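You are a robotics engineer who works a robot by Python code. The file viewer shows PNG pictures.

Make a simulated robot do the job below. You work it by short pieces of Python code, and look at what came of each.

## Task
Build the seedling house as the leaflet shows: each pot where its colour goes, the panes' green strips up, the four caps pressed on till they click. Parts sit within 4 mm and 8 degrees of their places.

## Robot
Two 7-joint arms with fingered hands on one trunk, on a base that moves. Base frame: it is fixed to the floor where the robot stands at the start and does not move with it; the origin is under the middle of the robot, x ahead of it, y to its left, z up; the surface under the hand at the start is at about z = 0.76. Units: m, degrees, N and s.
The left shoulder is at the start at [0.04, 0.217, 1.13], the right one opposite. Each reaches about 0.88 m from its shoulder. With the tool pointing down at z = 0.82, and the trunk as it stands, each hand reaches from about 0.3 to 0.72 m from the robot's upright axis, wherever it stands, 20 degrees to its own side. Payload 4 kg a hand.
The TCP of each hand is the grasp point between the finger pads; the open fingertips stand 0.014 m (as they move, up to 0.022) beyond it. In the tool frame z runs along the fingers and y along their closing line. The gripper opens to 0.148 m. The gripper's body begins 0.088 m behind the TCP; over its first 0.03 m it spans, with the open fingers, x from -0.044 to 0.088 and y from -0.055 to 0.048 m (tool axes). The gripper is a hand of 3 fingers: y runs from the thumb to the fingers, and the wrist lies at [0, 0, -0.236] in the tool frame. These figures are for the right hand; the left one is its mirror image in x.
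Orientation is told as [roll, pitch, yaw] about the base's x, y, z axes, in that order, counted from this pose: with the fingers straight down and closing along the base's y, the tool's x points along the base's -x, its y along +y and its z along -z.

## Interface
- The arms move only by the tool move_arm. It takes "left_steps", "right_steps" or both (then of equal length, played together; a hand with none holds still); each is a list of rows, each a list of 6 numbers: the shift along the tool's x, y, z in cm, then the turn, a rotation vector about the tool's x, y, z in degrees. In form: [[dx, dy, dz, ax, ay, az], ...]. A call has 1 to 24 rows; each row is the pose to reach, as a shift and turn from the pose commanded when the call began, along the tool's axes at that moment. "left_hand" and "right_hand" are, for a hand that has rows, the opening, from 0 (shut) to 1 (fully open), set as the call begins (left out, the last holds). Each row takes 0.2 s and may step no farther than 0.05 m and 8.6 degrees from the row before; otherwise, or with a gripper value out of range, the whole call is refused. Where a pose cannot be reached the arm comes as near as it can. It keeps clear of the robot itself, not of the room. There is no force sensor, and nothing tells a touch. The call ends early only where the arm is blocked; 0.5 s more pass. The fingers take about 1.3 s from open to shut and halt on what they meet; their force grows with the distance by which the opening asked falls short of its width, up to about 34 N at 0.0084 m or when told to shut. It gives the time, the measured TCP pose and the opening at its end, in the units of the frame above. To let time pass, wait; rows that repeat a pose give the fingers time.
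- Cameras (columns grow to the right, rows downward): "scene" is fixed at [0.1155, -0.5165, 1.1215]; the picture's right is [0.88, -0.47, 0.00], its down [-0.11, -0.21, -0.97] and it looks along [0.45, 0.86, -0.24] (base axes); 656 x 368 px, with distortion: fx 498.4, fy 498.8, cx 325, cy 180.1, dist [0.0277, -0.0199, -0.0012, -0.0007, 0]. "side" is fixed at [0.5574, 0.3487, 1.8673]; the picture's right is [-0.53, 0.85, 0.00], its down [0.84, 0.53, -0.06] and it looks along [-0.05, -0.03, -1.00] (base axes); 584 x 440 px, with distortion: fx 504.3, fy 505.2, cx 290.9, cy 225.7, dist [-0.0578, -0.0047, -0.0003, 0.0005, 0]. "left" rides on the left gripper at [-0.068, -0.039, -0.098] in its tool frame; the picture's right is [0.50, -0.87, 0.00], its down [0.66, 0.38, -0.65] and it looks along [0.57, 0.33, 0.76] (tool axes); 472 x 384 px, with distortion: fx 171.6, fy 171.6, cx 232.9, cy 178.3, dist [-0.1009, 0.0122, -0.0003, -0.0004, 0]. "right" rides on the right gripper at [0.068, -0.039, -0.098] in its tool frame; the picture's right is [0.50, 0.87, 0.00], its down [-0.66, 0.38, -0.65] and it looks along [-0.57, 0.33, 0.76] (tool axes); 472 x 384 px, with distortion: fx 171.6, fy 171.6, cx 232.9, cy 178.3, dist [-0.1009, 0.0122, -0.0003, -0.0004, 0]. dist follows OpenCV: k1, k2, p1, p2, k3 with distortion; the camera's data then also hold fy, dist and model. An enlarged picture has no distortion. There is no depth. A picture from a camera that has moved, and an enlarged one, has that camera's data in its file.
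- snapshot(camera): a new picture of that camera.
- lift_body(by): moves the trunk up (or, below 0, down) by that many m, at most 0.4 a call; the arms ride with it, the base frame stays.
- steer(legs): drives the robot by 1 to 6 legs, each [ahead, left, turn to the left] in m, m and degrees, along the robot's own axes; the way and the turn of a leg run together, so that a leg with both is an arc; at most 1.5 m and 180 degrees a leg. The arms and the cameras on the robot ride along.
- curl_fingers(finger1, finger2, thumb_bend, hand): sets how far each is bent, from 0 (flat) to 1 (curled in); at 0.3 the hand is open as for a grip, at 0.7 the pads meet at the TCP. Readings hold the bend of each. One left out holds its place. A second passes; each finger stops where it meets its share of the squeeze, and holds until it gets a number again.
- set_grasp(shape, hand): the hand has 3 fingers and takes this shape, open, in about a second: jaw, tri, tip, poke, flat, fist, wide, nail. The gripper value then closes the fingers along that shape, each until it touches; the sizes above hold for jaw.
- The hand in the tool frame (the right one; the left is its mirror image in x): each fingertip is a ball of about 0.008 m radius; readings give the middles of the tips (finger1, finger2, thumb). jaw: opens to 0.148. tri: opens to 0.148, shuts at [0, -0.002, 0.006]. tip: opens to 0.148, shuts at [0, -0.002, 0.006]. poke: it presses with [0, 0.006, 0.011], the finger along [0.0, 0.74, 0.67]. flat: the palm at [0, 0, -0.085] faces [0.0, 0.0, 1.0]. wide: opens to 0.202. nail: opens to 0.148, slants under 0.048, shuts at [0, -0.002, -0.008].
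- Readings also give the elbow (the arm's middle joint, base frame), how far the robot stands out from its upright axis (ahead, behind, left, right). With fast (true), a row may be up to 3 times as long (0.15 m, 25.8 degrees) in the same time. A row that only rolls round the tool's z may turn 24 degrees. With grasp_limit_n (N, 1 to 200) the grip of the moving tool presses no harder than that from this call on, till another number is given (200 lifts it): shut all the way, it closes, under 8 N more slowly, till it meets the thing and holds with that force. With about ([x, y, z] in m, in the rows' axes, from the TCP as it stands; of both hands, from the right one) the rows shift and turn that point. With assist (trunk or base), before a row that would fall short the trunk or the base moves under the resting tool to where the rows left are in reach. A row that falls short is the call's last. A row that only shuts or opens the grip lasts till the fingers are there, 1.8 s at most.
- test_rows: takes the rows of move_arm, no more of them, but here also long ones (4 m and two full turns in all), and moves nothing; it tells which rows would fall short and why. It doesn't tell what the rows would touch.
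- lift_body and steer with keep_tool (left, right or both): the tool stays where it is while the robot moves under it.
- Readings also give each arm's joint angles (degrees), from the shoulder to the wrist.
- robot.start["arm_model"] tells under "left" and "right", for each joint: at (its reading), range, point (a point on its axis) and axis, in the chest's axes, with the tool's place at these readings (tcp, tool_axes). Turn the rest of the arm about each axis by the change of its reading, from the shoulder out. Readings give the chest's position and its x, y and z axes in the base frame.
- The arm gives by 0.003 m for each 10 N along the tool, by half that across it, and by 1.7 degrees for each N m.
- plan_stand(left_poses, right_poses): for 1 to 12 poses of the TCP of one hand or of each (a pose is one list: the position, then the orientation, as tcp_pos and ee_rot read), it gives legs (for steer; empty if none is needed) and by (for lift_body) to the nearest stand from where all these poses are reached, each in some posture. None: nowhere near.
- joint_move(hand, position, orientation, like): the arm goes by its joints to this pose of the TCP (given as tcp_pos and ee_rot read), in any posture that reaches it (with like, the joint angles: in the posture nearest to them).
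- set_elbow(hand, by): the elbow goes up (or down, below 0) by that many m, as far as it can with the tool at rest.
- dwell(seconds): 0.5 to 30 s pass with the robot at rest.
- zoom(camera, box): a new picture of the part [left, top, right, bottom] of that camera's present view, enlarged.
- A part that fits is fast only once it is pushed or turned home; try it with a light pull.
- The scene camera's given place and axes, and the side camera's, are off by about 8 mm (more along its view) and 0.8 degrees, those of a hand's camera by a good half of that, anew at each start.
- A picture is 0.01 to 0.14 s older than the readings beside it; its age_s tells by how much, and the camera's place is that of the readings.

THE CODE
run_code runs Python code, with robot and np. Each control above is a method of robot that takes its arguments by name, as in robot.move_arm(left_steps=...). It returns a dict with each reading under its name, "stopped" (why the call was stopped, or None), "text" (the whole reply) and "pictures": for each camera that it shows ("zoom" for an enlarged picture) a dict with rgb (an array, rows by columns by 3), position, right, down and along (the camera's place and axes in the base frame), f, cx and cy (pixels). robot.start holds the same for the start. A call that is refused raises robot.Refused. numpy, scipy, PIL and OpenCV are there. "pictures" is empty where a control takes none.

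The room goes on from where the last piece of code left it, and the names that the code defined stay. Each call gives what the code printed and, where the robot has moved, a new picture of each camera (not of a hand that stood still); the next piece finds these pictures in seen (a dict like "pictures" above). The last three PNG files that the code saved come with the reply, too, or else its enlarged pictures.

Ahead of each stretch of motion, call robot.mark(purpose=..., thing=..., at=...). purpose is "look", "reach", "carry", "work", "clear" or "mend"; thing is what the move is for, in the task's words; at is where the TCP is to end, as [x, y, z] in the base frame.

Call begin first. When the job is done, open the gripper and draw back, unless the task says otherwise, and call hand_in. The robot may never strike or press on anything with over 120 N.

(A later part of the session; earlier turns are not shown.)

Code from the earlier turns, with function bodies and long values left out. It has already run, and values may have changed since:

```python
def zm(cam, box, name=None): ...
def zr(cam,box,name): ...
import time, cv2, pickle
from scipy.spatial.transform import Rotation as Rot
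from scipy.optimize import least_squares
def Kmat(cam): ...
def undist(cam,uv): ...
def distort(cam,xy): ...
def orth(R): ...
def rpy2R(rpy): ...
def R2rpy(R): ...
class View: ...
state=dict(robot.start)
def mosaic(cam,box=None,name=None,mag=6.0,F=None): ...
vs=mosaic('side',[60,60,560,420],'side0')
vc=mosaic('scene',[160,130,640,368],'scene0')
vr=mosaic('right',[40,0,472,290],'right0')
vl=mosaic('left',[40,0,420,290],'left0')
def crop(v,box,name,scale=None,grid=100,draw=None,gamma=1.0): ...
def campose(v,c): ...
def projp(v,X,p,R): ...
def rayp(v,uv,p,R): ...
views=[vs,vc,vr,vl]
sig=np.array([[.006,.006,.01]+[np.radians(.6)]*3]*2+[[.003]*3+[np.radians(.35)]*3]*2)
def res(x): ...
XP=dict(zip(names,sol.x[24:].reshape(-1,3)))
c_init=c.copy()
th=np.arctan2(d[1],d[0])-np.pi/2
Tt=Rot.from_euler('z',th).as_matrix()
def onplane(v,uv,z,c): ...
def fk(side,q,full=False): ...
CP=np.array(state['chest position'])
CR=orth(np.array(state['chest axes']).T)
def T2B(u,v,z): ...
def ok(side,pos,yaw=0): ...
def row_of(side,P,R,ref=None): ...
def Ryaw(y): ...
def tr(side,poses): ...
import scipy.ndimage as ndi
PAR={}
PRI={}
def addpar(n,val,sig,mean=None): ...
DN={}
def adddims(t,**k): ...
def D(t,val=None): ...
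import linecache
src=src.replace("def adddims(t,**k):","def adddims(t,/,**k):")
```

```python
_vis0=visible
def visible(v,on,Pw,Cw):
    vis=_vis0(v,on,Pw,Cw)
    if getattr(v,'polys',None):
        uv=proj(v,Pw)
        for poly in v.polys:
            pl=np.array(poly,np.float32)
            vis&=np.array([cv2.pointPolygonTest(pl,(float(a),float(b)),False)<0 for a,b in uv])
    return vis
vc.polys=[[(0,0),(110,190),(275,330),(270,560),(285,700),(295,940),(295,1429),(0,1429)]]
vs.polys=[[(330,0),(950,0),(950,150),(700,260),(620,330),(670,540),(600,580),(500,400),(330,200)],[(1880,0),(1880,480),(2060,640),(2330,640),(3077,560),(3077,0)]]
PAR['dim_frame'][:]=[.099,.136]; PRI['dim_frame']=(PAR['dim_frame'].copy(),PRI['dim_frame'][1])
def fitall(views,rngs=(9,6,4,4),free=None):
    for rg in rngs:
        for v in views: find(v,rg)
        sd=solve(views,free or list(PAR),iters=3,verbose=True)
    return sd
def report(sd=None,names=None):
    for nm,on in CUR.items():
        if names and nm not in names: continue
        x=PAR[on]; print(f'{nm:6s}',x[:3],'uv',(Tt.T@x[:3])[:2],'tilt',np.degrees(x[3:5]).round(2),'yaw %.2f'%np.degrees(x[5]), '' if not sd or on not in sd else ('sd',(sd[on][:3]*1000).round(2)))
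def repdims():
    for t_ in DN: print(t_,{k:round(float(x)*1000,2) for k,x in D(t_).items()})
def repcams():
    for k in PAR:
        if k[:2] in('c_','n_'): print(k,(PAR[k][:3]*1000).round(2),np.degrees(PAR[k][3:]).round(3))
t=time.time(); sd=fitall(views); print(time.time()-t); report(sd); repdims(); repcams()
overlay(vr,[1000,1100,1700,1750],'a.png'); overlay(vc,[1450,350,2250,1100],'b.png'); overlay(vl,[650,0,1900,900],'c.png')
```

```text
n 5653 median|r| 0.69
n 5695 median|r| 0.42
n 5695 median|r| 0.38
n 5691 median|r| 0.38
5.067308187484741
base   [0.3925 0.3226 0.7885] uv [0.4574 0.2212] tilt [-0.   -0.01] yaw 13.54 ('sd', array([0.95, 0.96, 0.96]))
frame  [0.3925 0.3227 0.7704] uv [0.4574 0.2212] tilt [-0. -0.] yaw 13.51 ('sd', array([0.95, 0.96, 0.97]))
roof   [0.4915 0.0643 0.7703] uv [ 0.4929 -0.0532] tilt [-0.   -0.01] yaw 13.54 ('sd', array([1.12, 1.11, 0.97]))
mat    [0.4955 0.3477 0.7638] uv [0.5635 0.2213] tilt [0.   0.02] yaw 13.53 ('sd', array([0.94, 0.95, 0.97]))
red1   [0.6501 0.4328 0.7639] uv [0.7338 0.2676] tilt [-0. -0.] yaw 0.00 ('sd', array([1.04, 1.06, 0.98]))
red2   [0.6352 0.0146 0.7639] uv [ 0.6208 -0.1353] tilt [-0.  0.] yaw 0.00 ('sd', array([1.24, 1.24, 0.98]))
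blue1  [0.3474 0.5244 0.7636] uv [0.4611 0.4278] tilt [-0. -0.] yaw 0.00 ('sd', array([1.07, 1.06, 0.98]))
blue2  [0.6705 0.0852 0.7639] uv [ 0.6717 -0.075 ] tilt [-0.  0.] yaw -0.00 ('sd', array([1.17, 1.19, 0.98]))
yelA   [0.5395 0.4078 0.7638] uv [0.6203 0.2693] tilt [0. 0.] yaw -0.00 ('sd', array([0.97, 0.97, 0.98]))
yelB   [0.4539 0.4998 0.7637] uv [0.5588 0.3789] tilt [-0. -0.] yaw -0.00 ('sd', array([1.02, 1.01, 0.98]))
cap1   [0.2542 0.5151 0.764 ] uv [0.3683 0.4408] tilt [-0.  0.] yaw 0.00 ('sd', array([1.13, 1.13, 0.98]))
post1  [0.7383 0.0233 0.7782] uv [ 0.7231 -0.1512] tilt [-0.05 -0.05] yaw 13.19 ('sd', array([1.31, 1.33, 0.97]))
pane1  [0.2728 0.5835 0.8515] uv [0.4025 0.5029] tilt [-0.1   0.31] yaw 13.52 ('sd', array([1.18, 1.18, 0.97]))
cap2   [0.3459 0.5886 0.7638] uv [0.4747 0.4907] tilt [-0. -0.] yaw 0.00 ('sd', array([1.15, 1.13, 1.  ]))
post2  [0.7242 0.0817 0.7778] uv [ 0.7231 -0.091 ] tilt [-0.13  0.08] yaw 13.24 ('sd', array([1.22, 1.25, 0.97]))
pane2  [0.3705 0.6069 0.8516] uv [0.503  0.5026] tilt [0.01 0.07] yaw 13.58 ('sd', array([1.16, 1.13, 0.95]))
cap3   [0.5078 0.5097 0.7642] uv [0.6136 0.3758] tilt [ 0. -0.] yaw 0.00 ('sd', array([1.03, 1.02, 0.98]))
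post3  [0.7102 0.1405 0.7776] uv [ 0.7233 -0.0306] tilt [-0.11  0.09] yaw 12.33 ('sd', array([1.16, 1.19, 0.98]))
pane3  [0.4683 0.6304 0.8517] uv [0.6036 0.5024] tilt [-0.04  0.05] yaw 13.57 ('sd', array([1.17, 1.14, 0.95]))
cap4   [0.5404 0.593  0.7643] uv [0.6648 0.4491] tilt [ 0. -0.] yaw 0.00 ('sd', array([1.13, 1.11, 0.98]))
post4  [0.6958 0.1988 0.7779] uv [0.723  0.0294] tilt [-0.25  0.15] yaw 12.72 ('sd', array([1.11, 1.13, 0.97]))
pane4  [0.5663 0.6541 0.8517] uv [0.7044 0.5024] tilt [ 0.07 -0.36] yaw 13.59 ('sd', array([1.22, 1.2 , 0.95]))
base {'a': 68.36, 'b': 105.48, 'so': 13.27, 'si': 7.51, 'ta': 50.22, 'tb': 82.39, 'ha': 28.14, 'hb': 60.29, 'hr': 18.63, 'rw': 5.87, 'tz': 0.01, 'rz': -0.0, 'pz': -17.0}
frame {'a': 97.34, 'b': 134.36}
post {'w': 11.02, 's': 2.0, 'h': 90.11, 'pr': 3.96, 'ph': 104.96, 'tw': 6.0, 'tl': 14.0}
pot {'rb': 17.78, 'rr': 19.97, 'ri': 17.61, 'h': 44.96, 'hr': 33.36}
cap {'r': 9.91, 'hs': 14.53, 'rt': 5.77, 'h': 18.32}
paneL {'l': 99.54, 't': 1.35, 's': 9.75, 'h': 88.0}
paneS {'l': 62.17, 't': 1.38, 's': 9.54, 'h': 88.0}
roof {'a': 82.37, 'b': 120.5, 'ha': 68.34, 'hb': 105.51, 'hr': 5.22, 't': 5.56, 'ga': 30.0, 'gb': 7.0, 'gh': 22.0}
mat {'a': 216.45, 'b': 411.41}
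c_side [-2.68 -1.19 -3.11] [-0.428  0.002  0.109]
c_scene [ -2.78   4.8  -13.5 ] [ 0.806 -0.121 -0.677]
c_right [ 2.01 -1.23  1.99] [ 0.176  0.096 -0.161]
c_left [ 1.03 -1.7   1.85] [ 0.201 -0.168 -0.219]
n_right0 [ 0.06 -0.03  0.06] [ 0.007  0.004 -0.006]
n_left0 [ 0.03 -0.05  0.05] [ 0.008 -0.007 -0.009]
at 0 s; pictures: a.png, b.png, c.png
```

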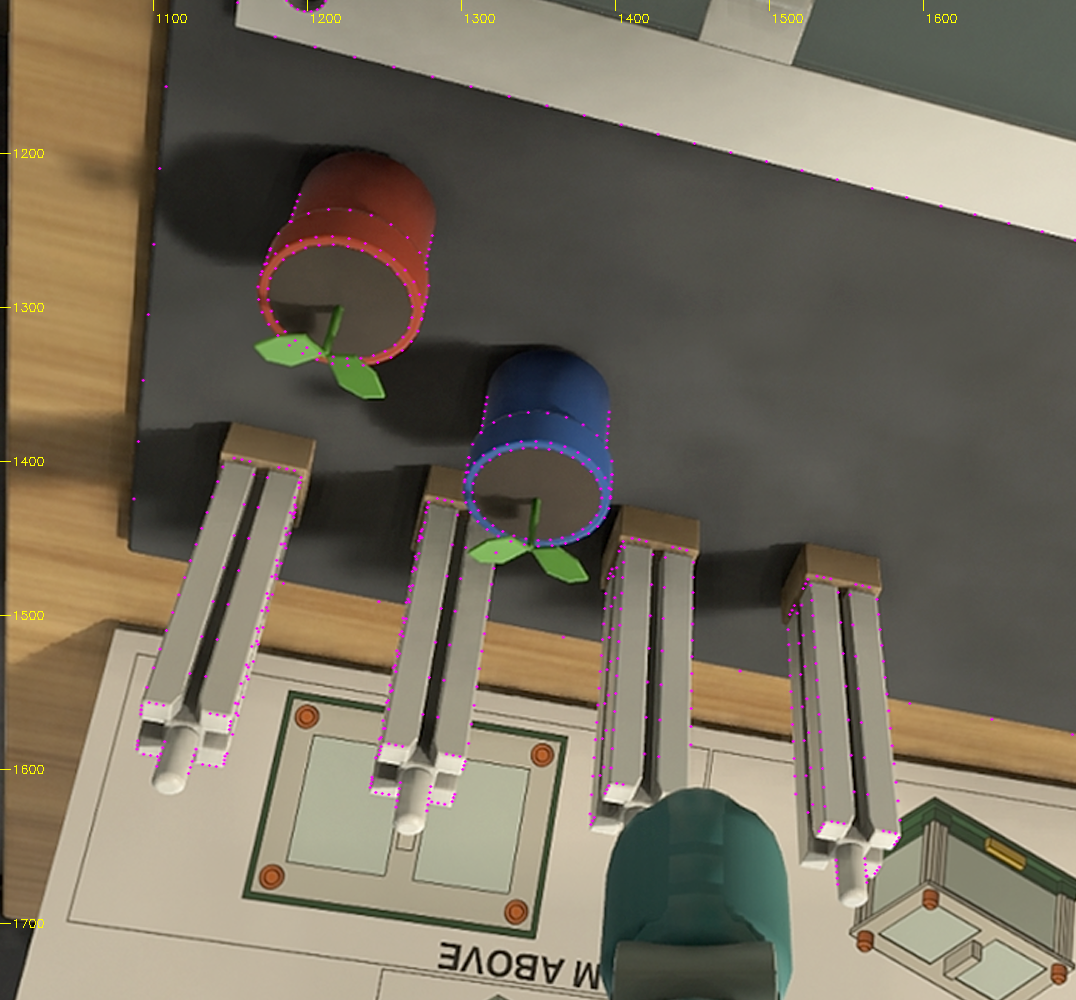

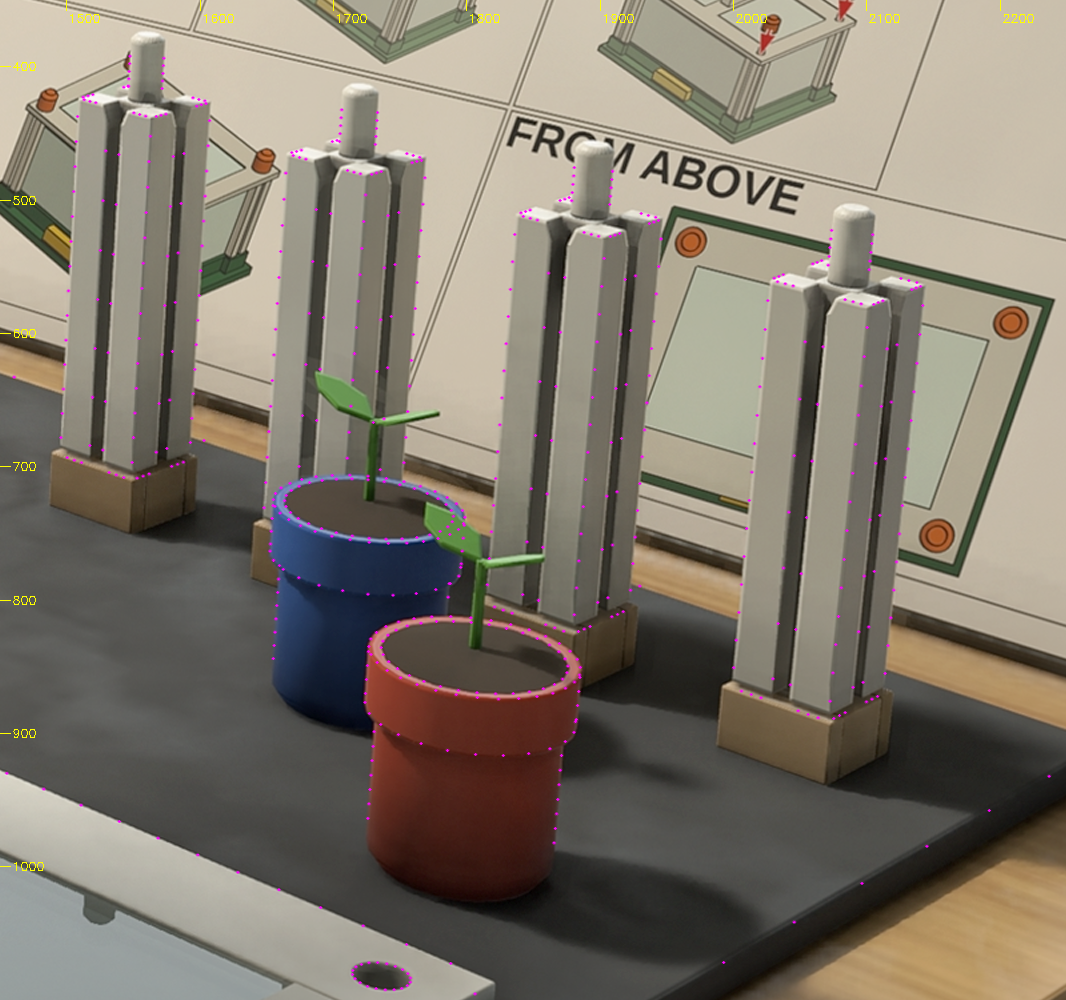

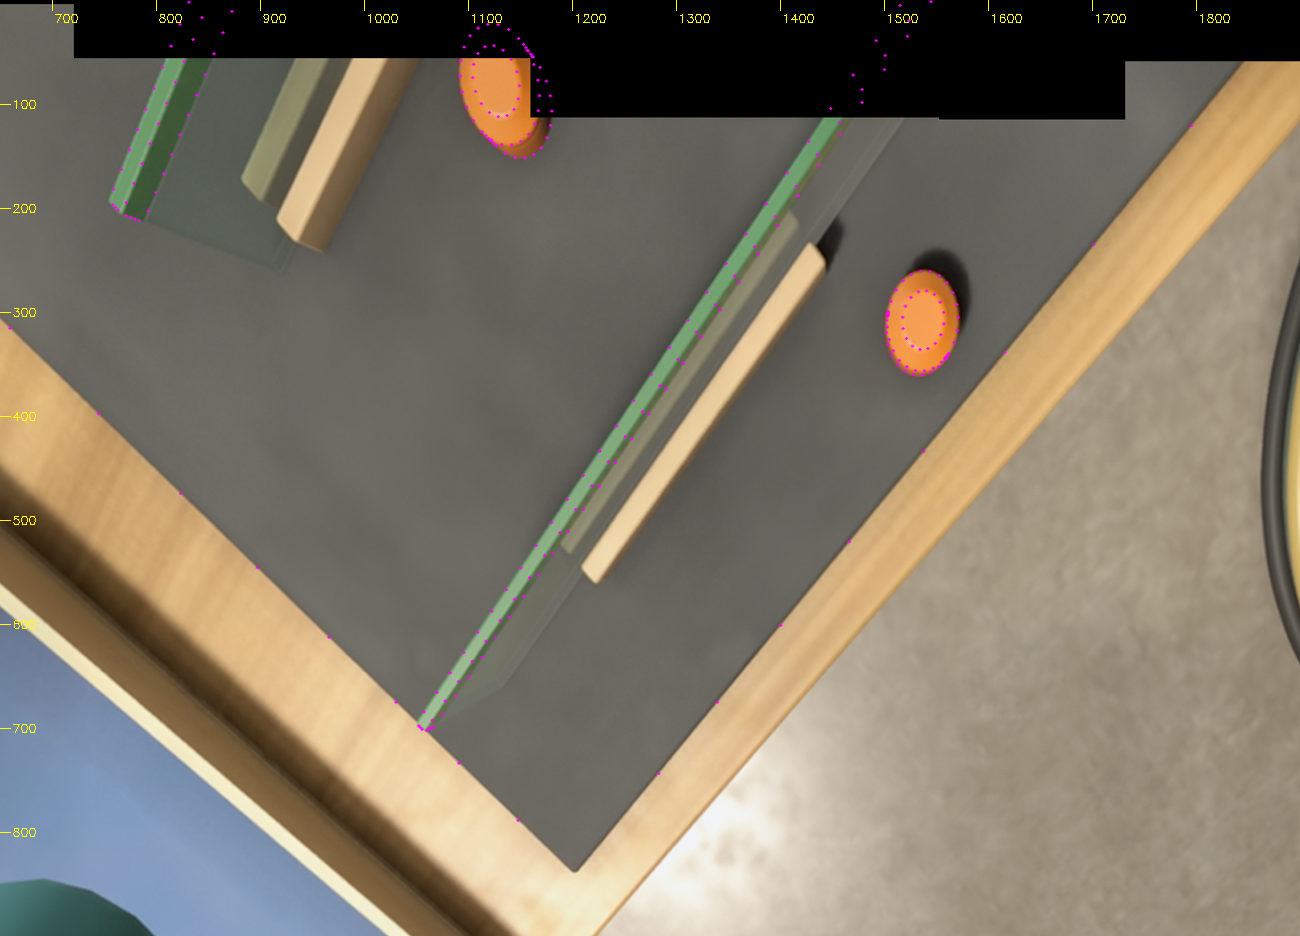

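```python
for k in list(PRI):
    if k.startswith('o_'): PRI[k][1][:3]=0.05
PAR['dim_post'][4]=0.105
sd=fitall(views,(4,)); report(sd,['base','roof','mat','post1','pane4']); repdims(); repcams()
TY=np.degrees(PAR[CUR['base']][5]); Tt=Rot.from_euler('z',TY,degrees=True).as_matrix()
CP0,CR0=CP.copy(),CR.copy()
def fkr(side,q):   # robot frame, untilted, trunk as at start
    P,R,pts,ax=fk(side,q,True); return CP0+CR0@P,CR0@R,CP0+pts@CR0.T,ax@CR0.T
def swivel(side,pts):
    s,e,w=pts[1],pts[3],pts[5]; a=(w-s)/np.linalg.norm(w-s); up=Z-a*(a@Z); up/=np.linalg.norm(up); out=np.cross(up,a)*(1 if side=='left' else -1)
    return np.degrees(np.arctan2((e-s)@out,(e-s)@up))
def ik(side,P,R,sw,q0):
    def f(q):
        p,r,pts,_=fkr(side,q); return np.r_[(p-P)*1000,Rot.from_matrix(r@R.T).as_rotvec(degrees=True)*3,(swivel(side,pts)-sw)*0.3]
    s=least_squares(f,np.array(q0,float)); return s.x,np.abs(s.fun).max()
for s in('left','right'): print(s,'swivel',swivel(s,fkr(s,state[s+'_joint angles'])[2]))
u0,v0=0.085,0.18
def rf(u,v,z): return np.array([u-u0,v-v0,z])
qA=np.array(state['right_joint angles']); qB=qA.copy(); qB[4]+=140; qB[5]*=-1; qB[6]-=140
for side,pts in (('left',[(0.62,0.269,0.82),(0.734,0.268,0.82),(0.461,0.428,0.82),(0.485,0.16,0.83),(0.429,0.221,0.83),(0.4025,0.503,0.86),(0.704,0.502,0.86),(0.389,0.221,0.97),(0.457,0.116,0.97),(0.368,0.441,0.785),(0.389,0.116,0.9),(0.389,0.326,0.9)]),('right',[(0.62,-0.135,0.82),(0.429,0.281,0.83),(0.723,-0.151,0.89),(0.389,0.326,0.9),(0.389,0.116,0.9),(0.526,0.326,0.9),(0.493,-0.053,0.79)])):
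    for p in pts:
        out=[]
        for q0 in(qA,qB):
            q,e=ik(side,rf(*p),Ryaw(0),50,q0); out.append((q.round(0),round(e,1)))
        print(side,p,out[0][0],out[0][1],out[1][0][4:],out[1][1])
```

```text
n 5686 median|r| 0.38
base   [0.3934 0.3227 0.7913] uv [0.4583 0.2211] tilt [-0.   -0.01] yaw 13.52 ('sd', array([1.97, 2.01, 2.23]))
roof   [0.4922 0.0648 0.7732] uv [ 0.4937 -0.0529] tilt [-0.   -0.01] yaw 13.52 ('sd', array([2.01, 2.1 , 2.26]))
mat    [0.4963 0.3478 0.7666] uv [0.5642 0.2212] tilt [0.   0.02] yaw 13.51 ('sd', array([2.03, 2.09, 2.27]))
post1  [0.7387 0.0237 0.7809] uv [ 0.7235 -0.1508] tilt [-0.06 -0.05] yaw 13.17 ('sd', array([2.3 , 2.43, 2.25]))
pane4  [0.5671 0.6537 0.8544] uv [0.7051 0.5019] tilt [ 0.07 -0.36] yaw 13.57 ('sd', array([2.45, 2.46, 2.16]))
base {'a': 68.27, 'b': 105.33, 'so': 13.25, 'si': 7.49, 'ta': 50.15, 'tb': 82.27, 'ha': 28.1, 'hb': 60.2, 'hr': 18.6, 'rw': 5.86, 'tz': 0.01, 'rz': -0.0, 'pz': -17.0}
frame {'a': 97.2, 'b': 134.17}
post {'w': 11.01, 's': 2.0, 'h': 90.04, 'pr': 3.95, 'ph': 104.99, 'tw': 6.0, 'tl': 14.0}
pot {'rb': 17.76, 'rr': 19.94, 'ri': 17.59, 'h': 44.89, 'hr': 33.32}
cap {'r': 9.9, 'hs': 14.51, 'rt': 5.76, 'h': 18.29}
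paneL {'l': 99.4, 't': 1.35, 's': 9.74, 'h': 88.0}
paneS {'l': 62.08, 't': 1.38, 's': 9.53, 'h': 88.0}
roof {'a': 82.25, 'b': 120.33, 'ha': 68.24, 'hb': 105.36, 'hr': 5.21, 't': 5.55, 'ga': 30.0, 'gb': 7.0, 'gh': 22.0}
mat {'a': 216.14, 'b': 410.83}
c_side [-3.05 -0.76 -4.4 ] [-0.434  0.005  0.129]
c_scene [ -2.53   2.14 -12.33] [ 0.807 -0.103 -0.673]
c_right [2.15 0.99 0.93] [ 0.174  0.083 -0.147]
c_left [ 0.57 -1.08 -0.43] [ 0.212 -0.185 -0.207]
n_right0 [0.06 0.03 0.03] [ 0.007  0.003 -0.006]
n_left0 [ 0.02 -0.03 -0.01] [ 0.008 -0.007 -0.008]
left swivel -85.25185311949967
right swivel 87.51479268882953
left (0.62, 0.269, 0.82) [ 106.   13. -132.   86.  -85.   64.  312.] 0.0 [-85.  64. -48.] 0.0
left (0.734, 0.268, 0.82) [  94.    1. -130.   39.  -78.   82.  276.] 0.0 [-78.  82. -84.] 0.0
left (0.461, 0.428, 0.82) [ 118.   41. -146.  128. -110.   57.  333.] 0.0 [ 100.  -57. -177.] 0.0
left (0.485, 0.16, 0.83) [ 110.    1. -127.  107.  -94.   59.  349.] 0.0 [ 118.  -59. -159.] 0.0
left (0.429, 0.221, 0.83) [ 112.    9. -129.  125. -106.   57.  364.] 0.0 [ 104.  -57. -145.] 0.0
left (0.4025, 0.503, 0.86) [ 139.   54. -164.  138. -109.   58.  322.] 0.0 [ 102.  -58. -187.] 0.0
left (0.704, 0.502, 0.86) [ 105.   29. -136.   60.  -79.   78.  266.] 0.0 [-79.  78. -94.] 0.0
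left (0.389, 0.221, 0.97) [ 131.   14. -117.  132.  -83.   64.  354.] 0.0 [ 132.  -64. -152.] 0.0
left (0.457, 0.116, 0.97) [ 124.   -0. -114.  106.  -79.   72.  340.] 0.0 [ 141.  -72. -159.] 0.0
left (0.368, 0.441, 0.785) [ 111.   48. -150.  144. -137.   63.  351.] 0.0 [  77.  -63. -155.] 0.0
left (0.389, 0.116, 0.9) [ 120.   -5. -116.  119.  -90.   62.  365.] 0.0 [ 123.  -62. -142.] 0.0
left (0.389, 0.326, 0.9) [ 127.   27. -134.  143. -103.   58.  357.] 0.0 [ 108.  -58. -152.] 0.0
right (0.62, -0.135, 0.82) [ 110.   38. -141.   87.  -86.   64.  108.] 0.0 [128. -64. -37.] 0.0
right (0.429, 0.281, 0.83) [ 110.  -11. -122.  105.  -93.   60.  180.] 0.0 [  95. -296. -196.] 0.0
right (0.723, -0.151, 0.89) [ 105.   27. -135.   50.  -78.   85.   77.] 0.0 [ 282. -275.   77.] 0.0
right (0.389, 0.326, 0.9) [ 118.  -16. -113.  104.  -85.   66.  179.] 0.0 [ -85. -294.  179.] 0.0
right (0.389, 0.116, 0.9) [ 123.   13. -124.  137.  -99.   59.  185.] 0.0 [ 113. -419.   37.] 0.0
right (0.526, 0.326, 0.9) [ 112.  -14. -119.   78.  -80.   75.  148.] 0.0 [ -80. -285.  148.] 0.0
right (0.493, -0.053, 0.79) [ 111.   37. -143.  120. -109.   56.  151.] 0.0 [ 100. -416.    1.] 0.0
at 0 s; pictures: none, as the robot has not moved
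```

```python
def upd(r):
    global state
    state.update({k:v for k,v in r.items() if k not in('pictures',)})
    if r.get('stopped'): print('STOPPED:',r['stopped'])
    return r
def OP(nm): return PAR[CUR[nm]][:3].copy()
tgt=Tt@np.array([0.05,0.18,0]); turn=TY+0.1
leg=Rot.from_euler('z',-turn/2,degrees=True).apply(tgt)/np.sinc(np.radians(turn)/2/np.pi)
print(leg)
robot.mark(purpose='reach',thing='yellow pot',at=list(map(float,OP('yelA')+Z*0.12)))
r=upd(robot.steer(legs=[[float(leg[0]),float(leg[1]),float(turn)]])); print(r['text'])
print(Tt.T@np.r_[state['robot x, y, heading'][:2],0])
```

```text
[0.0287 0.185  0.    ]
time_s: 2.1
left_tcp_pos: [0.0294, 0.7999, 1.1037]
left_ee_rot: [-0.2, -0.3, 13.6]
left_width: 0.1481
left_shape: jaw
left_bend: [0.3, 0.3, 0.3]
left_fingertips: [[-0.0708, 0.0416, 0.006], [0.0708, 0.0412, 0.0055], [0.0002, -0.0819, 0.0061]]
left_joint angles: [115.9, 19.0, 61.5, 108.2, -76.1, -122.8, -3.3]
left_elbow: [0.2494, 0.6184, 1.286]
right_tcp_pos: [0.4408, 0.3109, 1.0233]
right_ee_rot: [-0.3, 0.0, 13.5]
right_width: 0.1477
right_shape: jaw
right_bend: [0.3, 0.3, 0.3]
right_fingertips: [[0.0715, 0.0415, 0.0053], [-0.0712, 0.0408, 0.0063], [-0.0001, -0.083, 0.0059]]
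right_joint angles: [104.2, 13.8, -84.9, 96.6, -115.2, 118.1, 134.6]
right_elbow: [0.4522, 0.0119, 1.2177]
trunk travel left (down, up): [-0.3, 0.206]
robot x, y, heading: [0.0047, 0.188, 13.5]
stands out: [0.534, 0.276, 0.646, 0.31]
chest position: [0.007, 0.2064, 1.1308]
chest axes: [[0.9717, 0.2363, -0.0042], [-0.2363, 0.9715, -0.0173], [0.0, 0.0178, 0.9998]]
[0.0485 0.1817 0.    ]
at 2 s; pictures: scene, right, left, side
```

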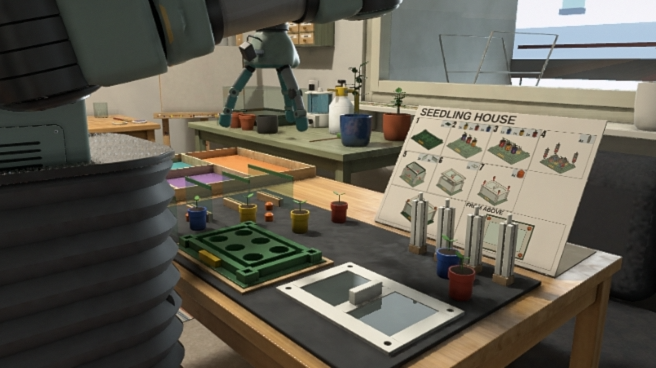

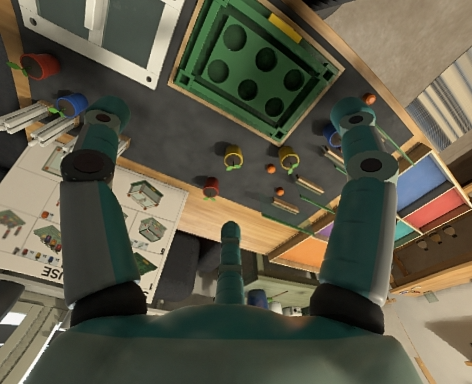

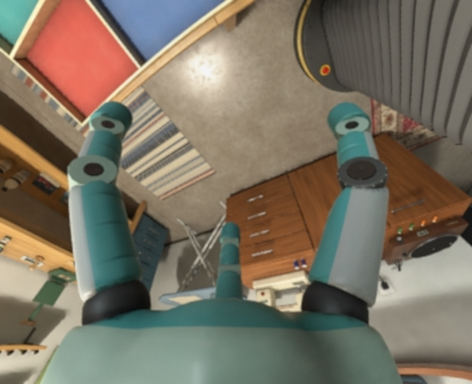

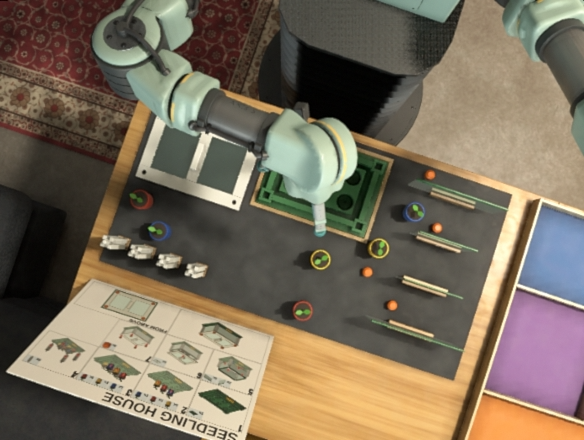

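```python
def boxof(cam,X,margin=12,pics=None):
    p=(pics or robot.snapshot(camera=cam)['pictures'])[cam]; R=np.c_[p['right'],p['down'],p['along']]
    v=View(); v.p0=np.array(p['position']); v.R0=orth(R); Cw,Rc=campose(v,PAR['c_'+cam]); Y=(np.atleast_2d(X)-Cw)@Rc
    Y=Y[Y[:,2]>0.02]; xy=np.clip(Y[:,:2]/Y[:,2:],-1.9,1.9); uv=distort(cam,xy)
    return [uv[:,0].min()-margin,uv[:,1].min()-margin,uv[:,0].max()+margin,uv[:,1].max()+margin]
NV=[0]
def take(cam,box=None,occ=True):
    NV[0]+=1; v=mosaic(cam,box,f'{cam}{NV[0]}'); regview(v)
    v.occ=[]
    for s in('left','right'):
        h=View(); h.tp=np.array(state[s+'_tcp_pos']); h.tR=rpy2R(state[s+'_ee_rot']); h.tips=np.array(state[s+'_fingertips'])
        v.occ.append((FING(h),0.0125))
        if s!=cam:
            w=h.tp-h.tR[:,2]*0.236; e=np.array(state[s+'_elbow'])
            v.occ.append((np.array([h.tp-h.tR[:,2]*d for d in(0.125,0.15,0.18,0.21,0.24)]+[w+(e-w)*k for k in np.linspace(0,1,9)]),0.062))
    if cam=='scene':
        x,y,hd=state['robot x, y, heading']; Rz=Rot.from_euler('z',hd,degrees=True).as_matrix()
        v.occ.append((np.array([np.array([x,y,0])+Rz@[0.125,b,z] for b in(-0.07,0,0.07) for z in np.arange(0.7,0.93,0.02)]),0.1))
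    return v
def toolpose(side):
    # tool pose from the camera's place and its nominal mount
    p=robot.snapshot(camera=side)['pictures'][side]; Rc=orth(np.c_[p['right'],p['down'],p['along']])
    Rt=Rc@MOUNT[side][1].T; return np.array(p['position'])-Rt@MOUNT[side][0],Rt
def mk(sx):
    e=np.array([sx*np.cos(np.pi/6),-0.5,0]); a=np.radians(40.8); al=-e*np.sin(a)+Z*np.cos(a); rt=np.array([0.5,sx*np.cos(np.pi/6),0]); return e*0.0782-Z*0.098,np.c_[rt,np.cross(al,rt),al]
MOUNT={'right':mk(1),'left':mk(-1)}
for s in('left','right'):
    P,R=toolpose(s); print(s,P,state[s+'_tcp_pos'],R2rpy(R),state[s+'_ee_rot'])
a=take('right',[0,0,430,230]); b=take('scene',[165,160,345,300]); views+=[a,b]
sd=fitall(views,(8,5,4)); report(sd); repdims(); repcams()
overlay(a,[0,0,a.img.shape[1],a.img.shape[0]],'a.png'); overlay(b,[0,0,b.img.shape[1],b.img.shape[0]],'b.png')
for z in(0.97,0.99):
    for q in[(310,63),(345,74),(385,88)]:
        xy=undist('side',q)[0]; Cw,Rc=vpose(vs); d=Rc@np.r_[xy,1]; print(z,Tt.T@(Cw+d*(z-Cw[2])/d[2]))
p=zm('side',[260,0,470,158],'c.png')
```

```text
left [0.0294 0.7999 1.1031] [0.0294, 0.7999, 1.1037] [-0.1422 -0.2185 13.6205] [-0.2, -0.3, 13.6]
right [0.4407 0.3103 1.0225] [0.4408, 0.3109, 1.0233] [-0.3391  0.0146 13.553 ] [-0.3, 0.0, 13.5]
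n 8622 median|r| 0.52
n 8663 median|r| 0.37
n 8655 median|r| 0.35
base   [0.393  0.3218 0.7911] uv [0.4573 0.221 ] tilt [ 0. -0.] yaw 13.68 ('sd', array([1.82, 1.89, 2.1 ]))
frame  [0.393  0.3218 0.773 ] uv [0.4573 0.221 ] tilt [-0.01 -0.01] yaw 13.67 ('sd', array([1.82, 1.89, 2.12]))
roof   [0.4926 0.0641 0.773 ] uv [ 0.4939 -0.0528] tilt [ 0. -0.] yaw 13.70 ('sd', array([1.94, 2.03, 2.12]))
mat    [0.4958 0.3469 0.7665] uv [0.5632 0.2214] tilt [-0.01  0.02] yaw 13.68 ('sd', array([1.94, 2.02, 2.12]))
red1   [0.65   0.4325 0.7666] uv [0.7331 0.2686] tilt [-0. -0.] yaw 0.00 ('sd', array([2.17, 2.25, 2.13]))
red2   [0.6362 0.0149 0.7666] uv [ 0.622  -0.1343] tilt [-0.  0.] yaw 0.00 ('sd', array([2.13, 2.24, 2.13]))
blue1  [0.3474 0.5231 0.7665] uv [0.4601 0.4274] tilt [-0. -0.] yaw -0.00 ('sd', array([1.9 , 1.94, 2.13]))
blue2  [0.6712 0.0855 0.7666] uv [ 0.6726 -0.0738] tilt [-0. -0.] yaw 0.00 ('sd', array([2.16, 2.26, 2.13]))
yelA   [0.5395 0.4073 0.7665] uv [0.6198 0.2698] tilt [ 0. -0.] yaw 0.00 ('sd', array([2.01, 2.09, 2.13]))
yelB   [0.4538 0.4989 0.7665] uv [0.5578 0.379 ] tilt [-0. -0.] yaw 0.00 ('sd', array([1.97, 2.03, 2.13]))
cap1   [0.2543 0.5136 0.7668] uv [0.3674 0.4399] tilt [-0.  0.] yaw -0.00 ('sd', array([1.82, 1.86, 2.12]))
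post1  [0.7391 0.0238 0.7801] uv [ 0.7242 -0.1497] tilt [-0.07 -0.06] yaw 13.70 ('sd', array([2.27, 2.39, 2.11]))
pane1  [0.2728 0.5819 0.8542] uv [0.4013 0.502 ] tilt [-0.02  0.16] yaw 13.69 ('sd', array([1.89, 1.92, 2.06]))
cap2   [0.3458 0.5873 0.7668] uv [0.4735 0.4902] tilt [-0. -0.] yaw -0.00 ('sd', array([1.96, 1.99, 2.13]))
post2  [0.7249 0.0823 0.7801] uv [ 0.7241 -0.0895] tilt [-0.02 -0.02] yaw 13.80 ('sd', array([2.23, 2.35, 2.11]))
pane2  [0.3703 0.6055 0.8543] uv [0.5016 0.5022] tilt [0.05 0.07] yaw 13.72 ('sd', array([1.99, 2.01, 2.06]))
cap3   [0.5077 0.5089 0.767 ] uv [0.6126 0.3761] tilt [ 0. -0.] yaw 0.00 ('sd', array([2.04, 2.1 , 2.12]))
post3  [0.7109 0.1409 0.7801] uv [ 0.7241 -0.0292] tilt [-0.01 -0.06] yaw 12.62 ('sd', array([2.2 , 2.31, 2.12]))
pane3  [0.4678 0.6293 0.8542] uv [0.602  0.5025] tilt [-0.06  0.05] yaw 13.69 ('sd', array([2.1 , 2.14, 2.06]))
cap4   [0.5399 0.5922 0.767 ] uv [0.6634 0.4495] tilt [ 0. -0.] yaw -0.00 ('sd', array([2.14, 2.2 , 2.12]))
post4  [0.6962 0.199  0.7802] uv [0.7234 0.0308] tilt [-0.19  0.09] yaw 12.93 ('sd', array([2.18, 2.28, 2.11]))
pane4  [0.5656 0.6534 0.8543] uv [0.7027 0.5031] tilt [ 0.08 -0.42] yaw 13.73 ('sd', array([2.23, 2.28, 2.06]))
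base {'a': 68.27, 'b': 105.35, 'so': 13.26, 'si': 7.52, 'ta': 50.16, 'tb': 82.25, 'ha': 28.11, 'hb': 60.21, 'hr': 18.6, 'rw': 5.88, 'tz': 0.02, 'rz': -0.0, 'pz': -17.0}
frame {'a': 97.15, 'b': 134.14}
post {'w': 11.04, 's': 1.98, 'h': 90.41, 'pr': 4.01, 'ph': 105.0, 'tw': 6.0, 'tl': 14.0}
pot {'rb': 17.79, 'rr': 19.96, 'ri': 17.6, 'h': 44.79, 'hr': 33.24}
cap {'r': 9.89, 'hs': 14.42, 'rt': 5.85, 'h': 18.22}
paneL {'l': 99.32, 't': 1.35, 's': 9.69, 'h': 88.0}
paneS {'l': 62.05, 't': 1.39, 's': 9.51, 'h': 88.0}
roof {'a': 82.24, 'b': 120.32, 'ha': 68.24, 'hb': 105.36, 'hr': 5.22, 't': 5.52, 'ga': 30.0, 'gb': 7.0, 'gh': 22.0}
mat {'a': 216.03, 'b': 411.0}
c_side [-3.05 -1.82 -4.16] [-0.454 -0.01  -0.044]
c_scene [  0.41   2.4  -12.93] [ 0.804 -0.283 -0.701]
c_right [0.74 1.49 1.07] [ 0.207  0.234 -0.236]
c_left [ 2.51 -0.9  -0.08] [ 0.236 -0.102 -0.342]
n_right0 [ 0.21 -0.41  0.11] [-0.004 -0.023 -0.044]
n_left0 [ 0.07 -0.02 -0.  ] [ 0.009 -0.004 -0.014]
n_right1 [-0.19  0.45 -0.08] [0.012 0.032 0.034]
0.97 [0.2869 0.1282 0.97  ]
0.97 [0.2858 0.1954 0.97  ]
0.97 [0.2869 0.2728 0.97  ]
0.99 [0.2943 0.1299 0.99  ]
0.99 [0.2933 0.1956 0.99  ]
0.99 [0.2943 0.2713 0.99  ]
at 2 s; pictures: a.png, b.png, c.png
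```

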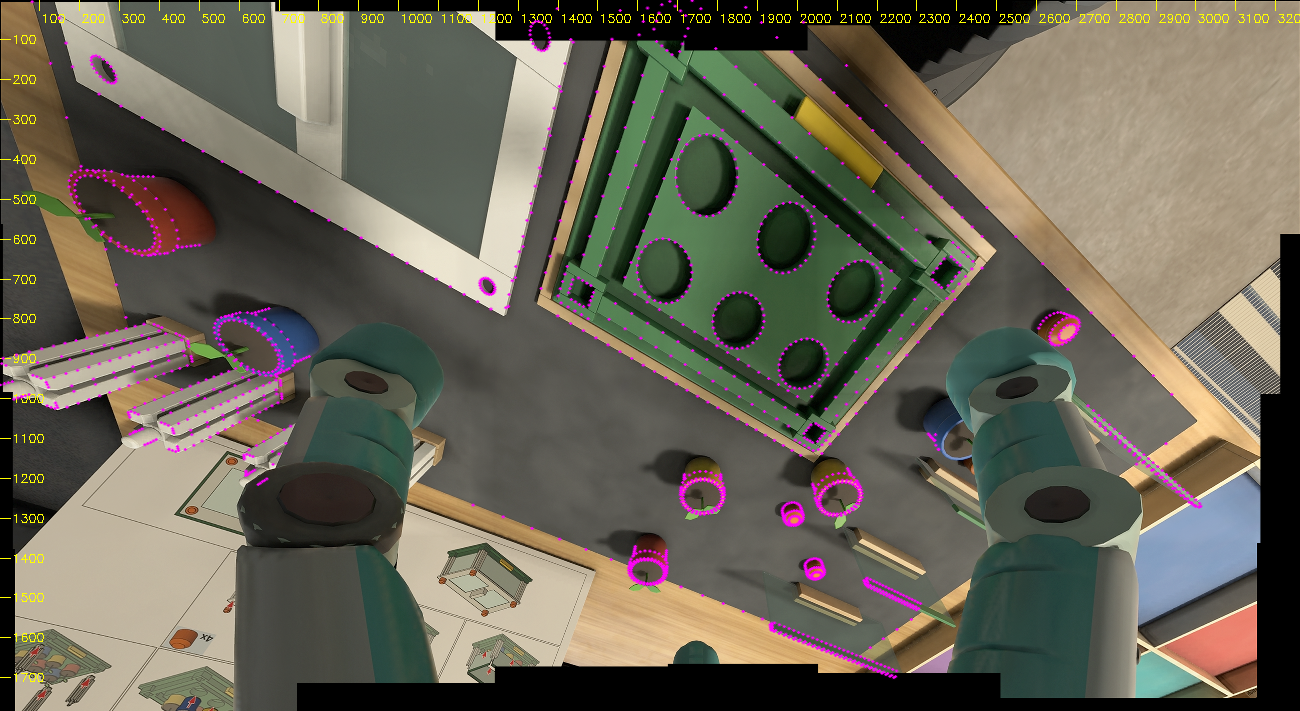

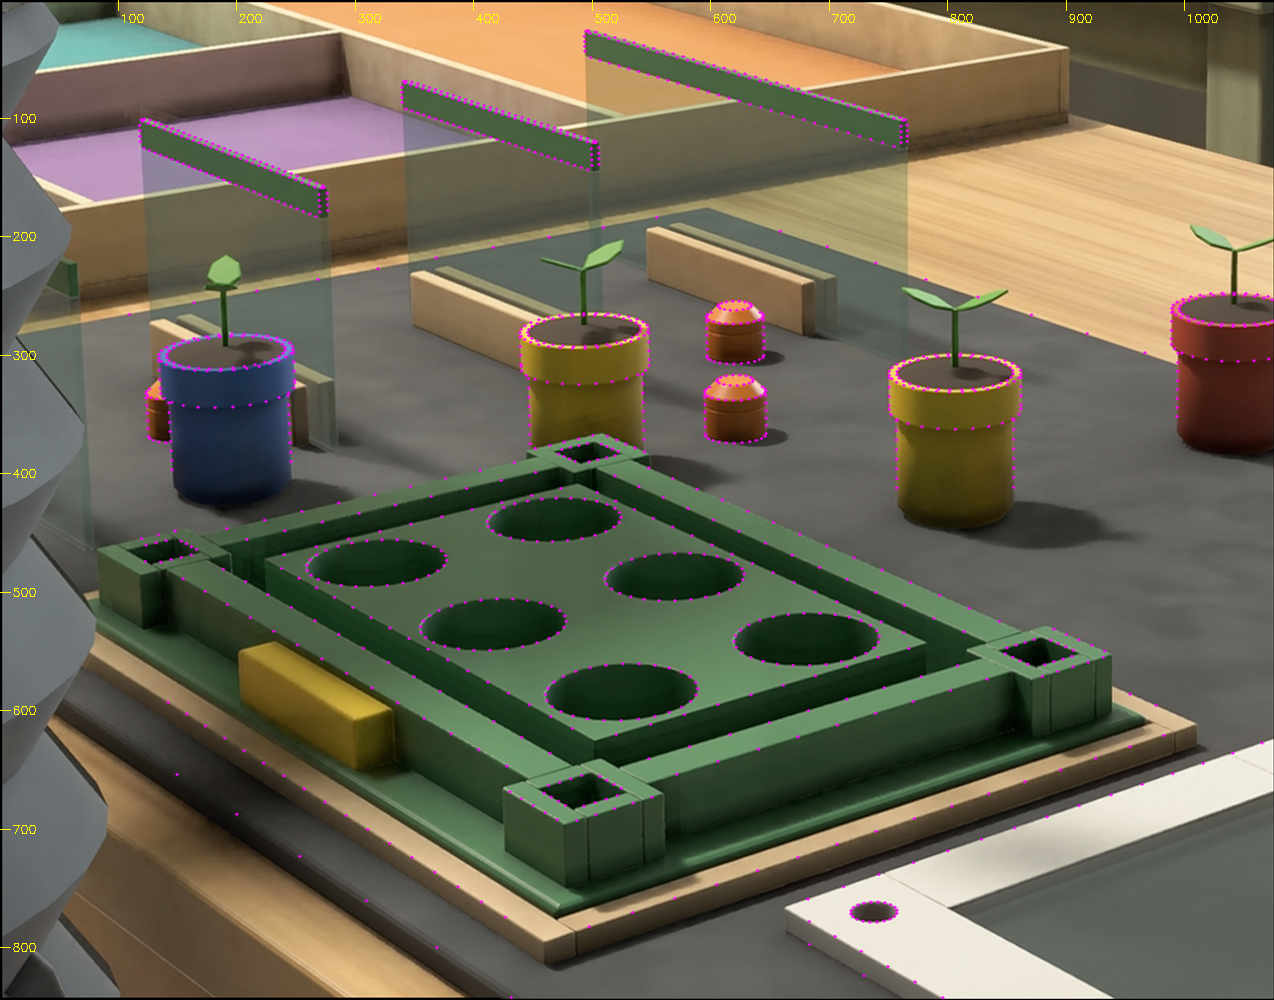

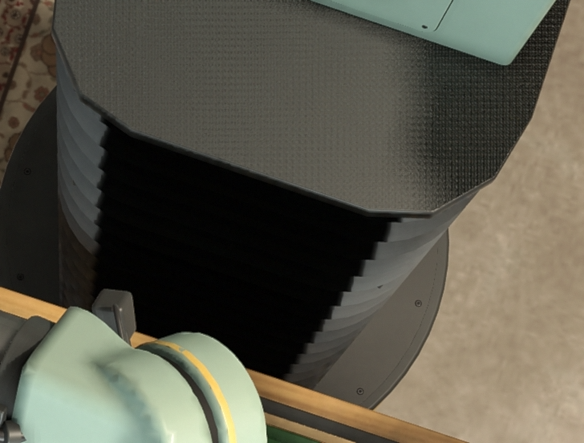

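```python
def pview(p,cam):
    v=View(); v.cam=cam; v.name='tmp'; v.img=p['rgb']; v.f=p['f']; v.cx=p['cx']; v.cy=p['cy']; v.p0=np.array(p['position']); v.R0=orth(np.c_[p['right'],p['down'],p['along']]); v.objs=dict(CUR); v.obs={}; v.occ=[]; return v
def onz(v,uv,z):
    Cw,Rc=vpose(v); d=rayp(v,uv,Cw,Rc); return Cw+d*(z-Cw[2])/d[2]
TY=np.degrees(PAR[CUR['base']][5]); Tt=Rot.from_euler('z',TY,degrees=True).as_matrix()
vz=pview(p,'side')
for z in(0.98,1.0,1.02):
    print(z,[(Tt.T@onz(vz,q,z))[:2].round(3) for q in[(54,32),(78,95),(130,133),(368,213),(435,213),(495,178)]])
p2=zm('scene',[60,110,220,200],'a.png'); vz2=pview(p2,'scene')
print(Tt.T@onz(vz,(130,328),0.7635),Tt.T@onz(vz,(400,417),0.7635))
```

```text
0.98 [array([0.213, 0.044]), array([0.249, 0.072]), array([0.262, 0.113]), array([0.263, 0.279]), array([0.249, 0.32 ]), array([0.214, 0.351])]
1.0 [array([0.222, 0.047]), array([0.257, 0.075]), array([0.27 , 0.115]), array([0.271, 0.277]), array([0.257, 0.318]), array([0.223, 0.347])]
1.02 [array([0.232, 0.051]), array([0.265, 0.078]), array([0.278, 0.117]), array([0.279, 0.275]), array([0.266, 0.315]), array([0.232, 0.344])]
[0.3278 0.1425 0.7635] [0.3274 0.3735 0.7635]
at 2 s; pictures: a.png
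```

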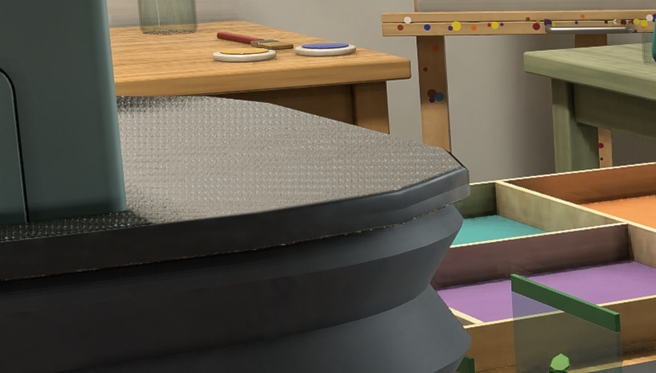

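```python
def tri(*vq):
    A=np.zeros((3,3));b=np.zeros(3);L=[]
    for v,q in vq:
        Cw,Rc=vpose(v); d=rayp(v,q,Cw,Rc); M=np.eye(3)-np.outer(d,d); A+=M; b+=M@Cw; L.append((M,Cw))
    X=np.linalg.solve(A,b); return X,[float(np.linalg.norm(M@(X-C)).round(4)) for M,C in L]
for qs,qc in[((130,133),(448,151)),((78,95),(465,167)),((54,32),(398,190)),((368,213),(265,102))]:
    X,e=tri((vz,qs),(vz2,qc)); print(Tt.T@X,e)
print(Tt.T@np.r_[state['robot x, y, heading'][:2],0])
```

```text
[0.2722 0.1163 1.0077] [0.001, 0.001]
[0.26  0.077 1.009] [0.0008, 0.0008]
[0.2261 0.0493 1.0094] [0.0007, 0.0007]
[0.2711 0.2774 1.0058] [0.0023, 0.0023]
[0.049  0.1816 0.    ]
at 2 s; pictures: none, as the robot has not moved
```

```python
r=upd(robot.steer(legs=[[0.031,0.0,0.0]])); print(r['text'])
print(Tt.T@np.r_[state['robot x, y, heading'][:2],0])
for s in('left','right'):
    P,R=toolpose(s); print(s,P,state[s+'_tcp_pos'],R2rpy(R),state[s+'_ee_rot'])
```

```text
time_s: 3.8
left_tcp_pos: [0.057, 0.805, 1.1026]
left_ee_rot: [-0.1, -0.4, 13.7]
left_width: 0.1481
left_shape: jaw
left_bend: [0.3, 0.3, 0.3]
left_fingertips: [[-0.0708, 0.0416, 0.006], [0.0708, 0.0412, 0.0055], [0.0002, -0.0819, 0.0061]]
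left_joint angles: [115.8, 19.0, 61.5, 108.5, -76.1, -122.7, -3.5]
left_elbow: [0.2762, 0.6261, 1.2868]
right_tcp_pos: [0.4694, 0.3169, 1.0254]
right_ee_rot: [-0.1, 0.0, 13.6]
right_width: 0.1477
right_shape: jaw
right_bend: [0.3, 0.3, 0.3]
right_fingertips: [[0.0715, 0.0415, 0.0053], [-0.0712, 0.0408, 0.0063], [-0.0001, -0.083, 0.0059]]
right_joint angles: [104.1, 13.8, -84.8, 96.8, -115.2, 118.1, 134.9]
right_elbow: [0.4837, 0.0208, 1.2187]
trunk travel left (down, up): [-0.3, 0.206]
robot x, y, heading: [0.0385, 0.1955, 13.8]
stands out: [0.532, 0.276, 0.644, 0.312]
chest position: [0.0367, 0.2129, 1.1309]
chest axes: [[0.9713, 0.2377, -0.0033], [-0.2378, 0.9712, -0.0157], [-0.0005, 0.0161, 0.9999]]
[0.0837 0.1808 0.    ]
left [0.0573 0.806  1.1043] [0.057, 0.805, 1.1026] [-0.1111 -0.2405 13.6975] [-0.1, -0.4, 13.7]
right [0.4699 0.3165 1.0239] [0.4694, 0.3169, 1.0254] [-0.0942  0.0082 13.6118] [-0.1, 0.0, 13.6]
at 4 s; pictures: scene, right, left, side
```

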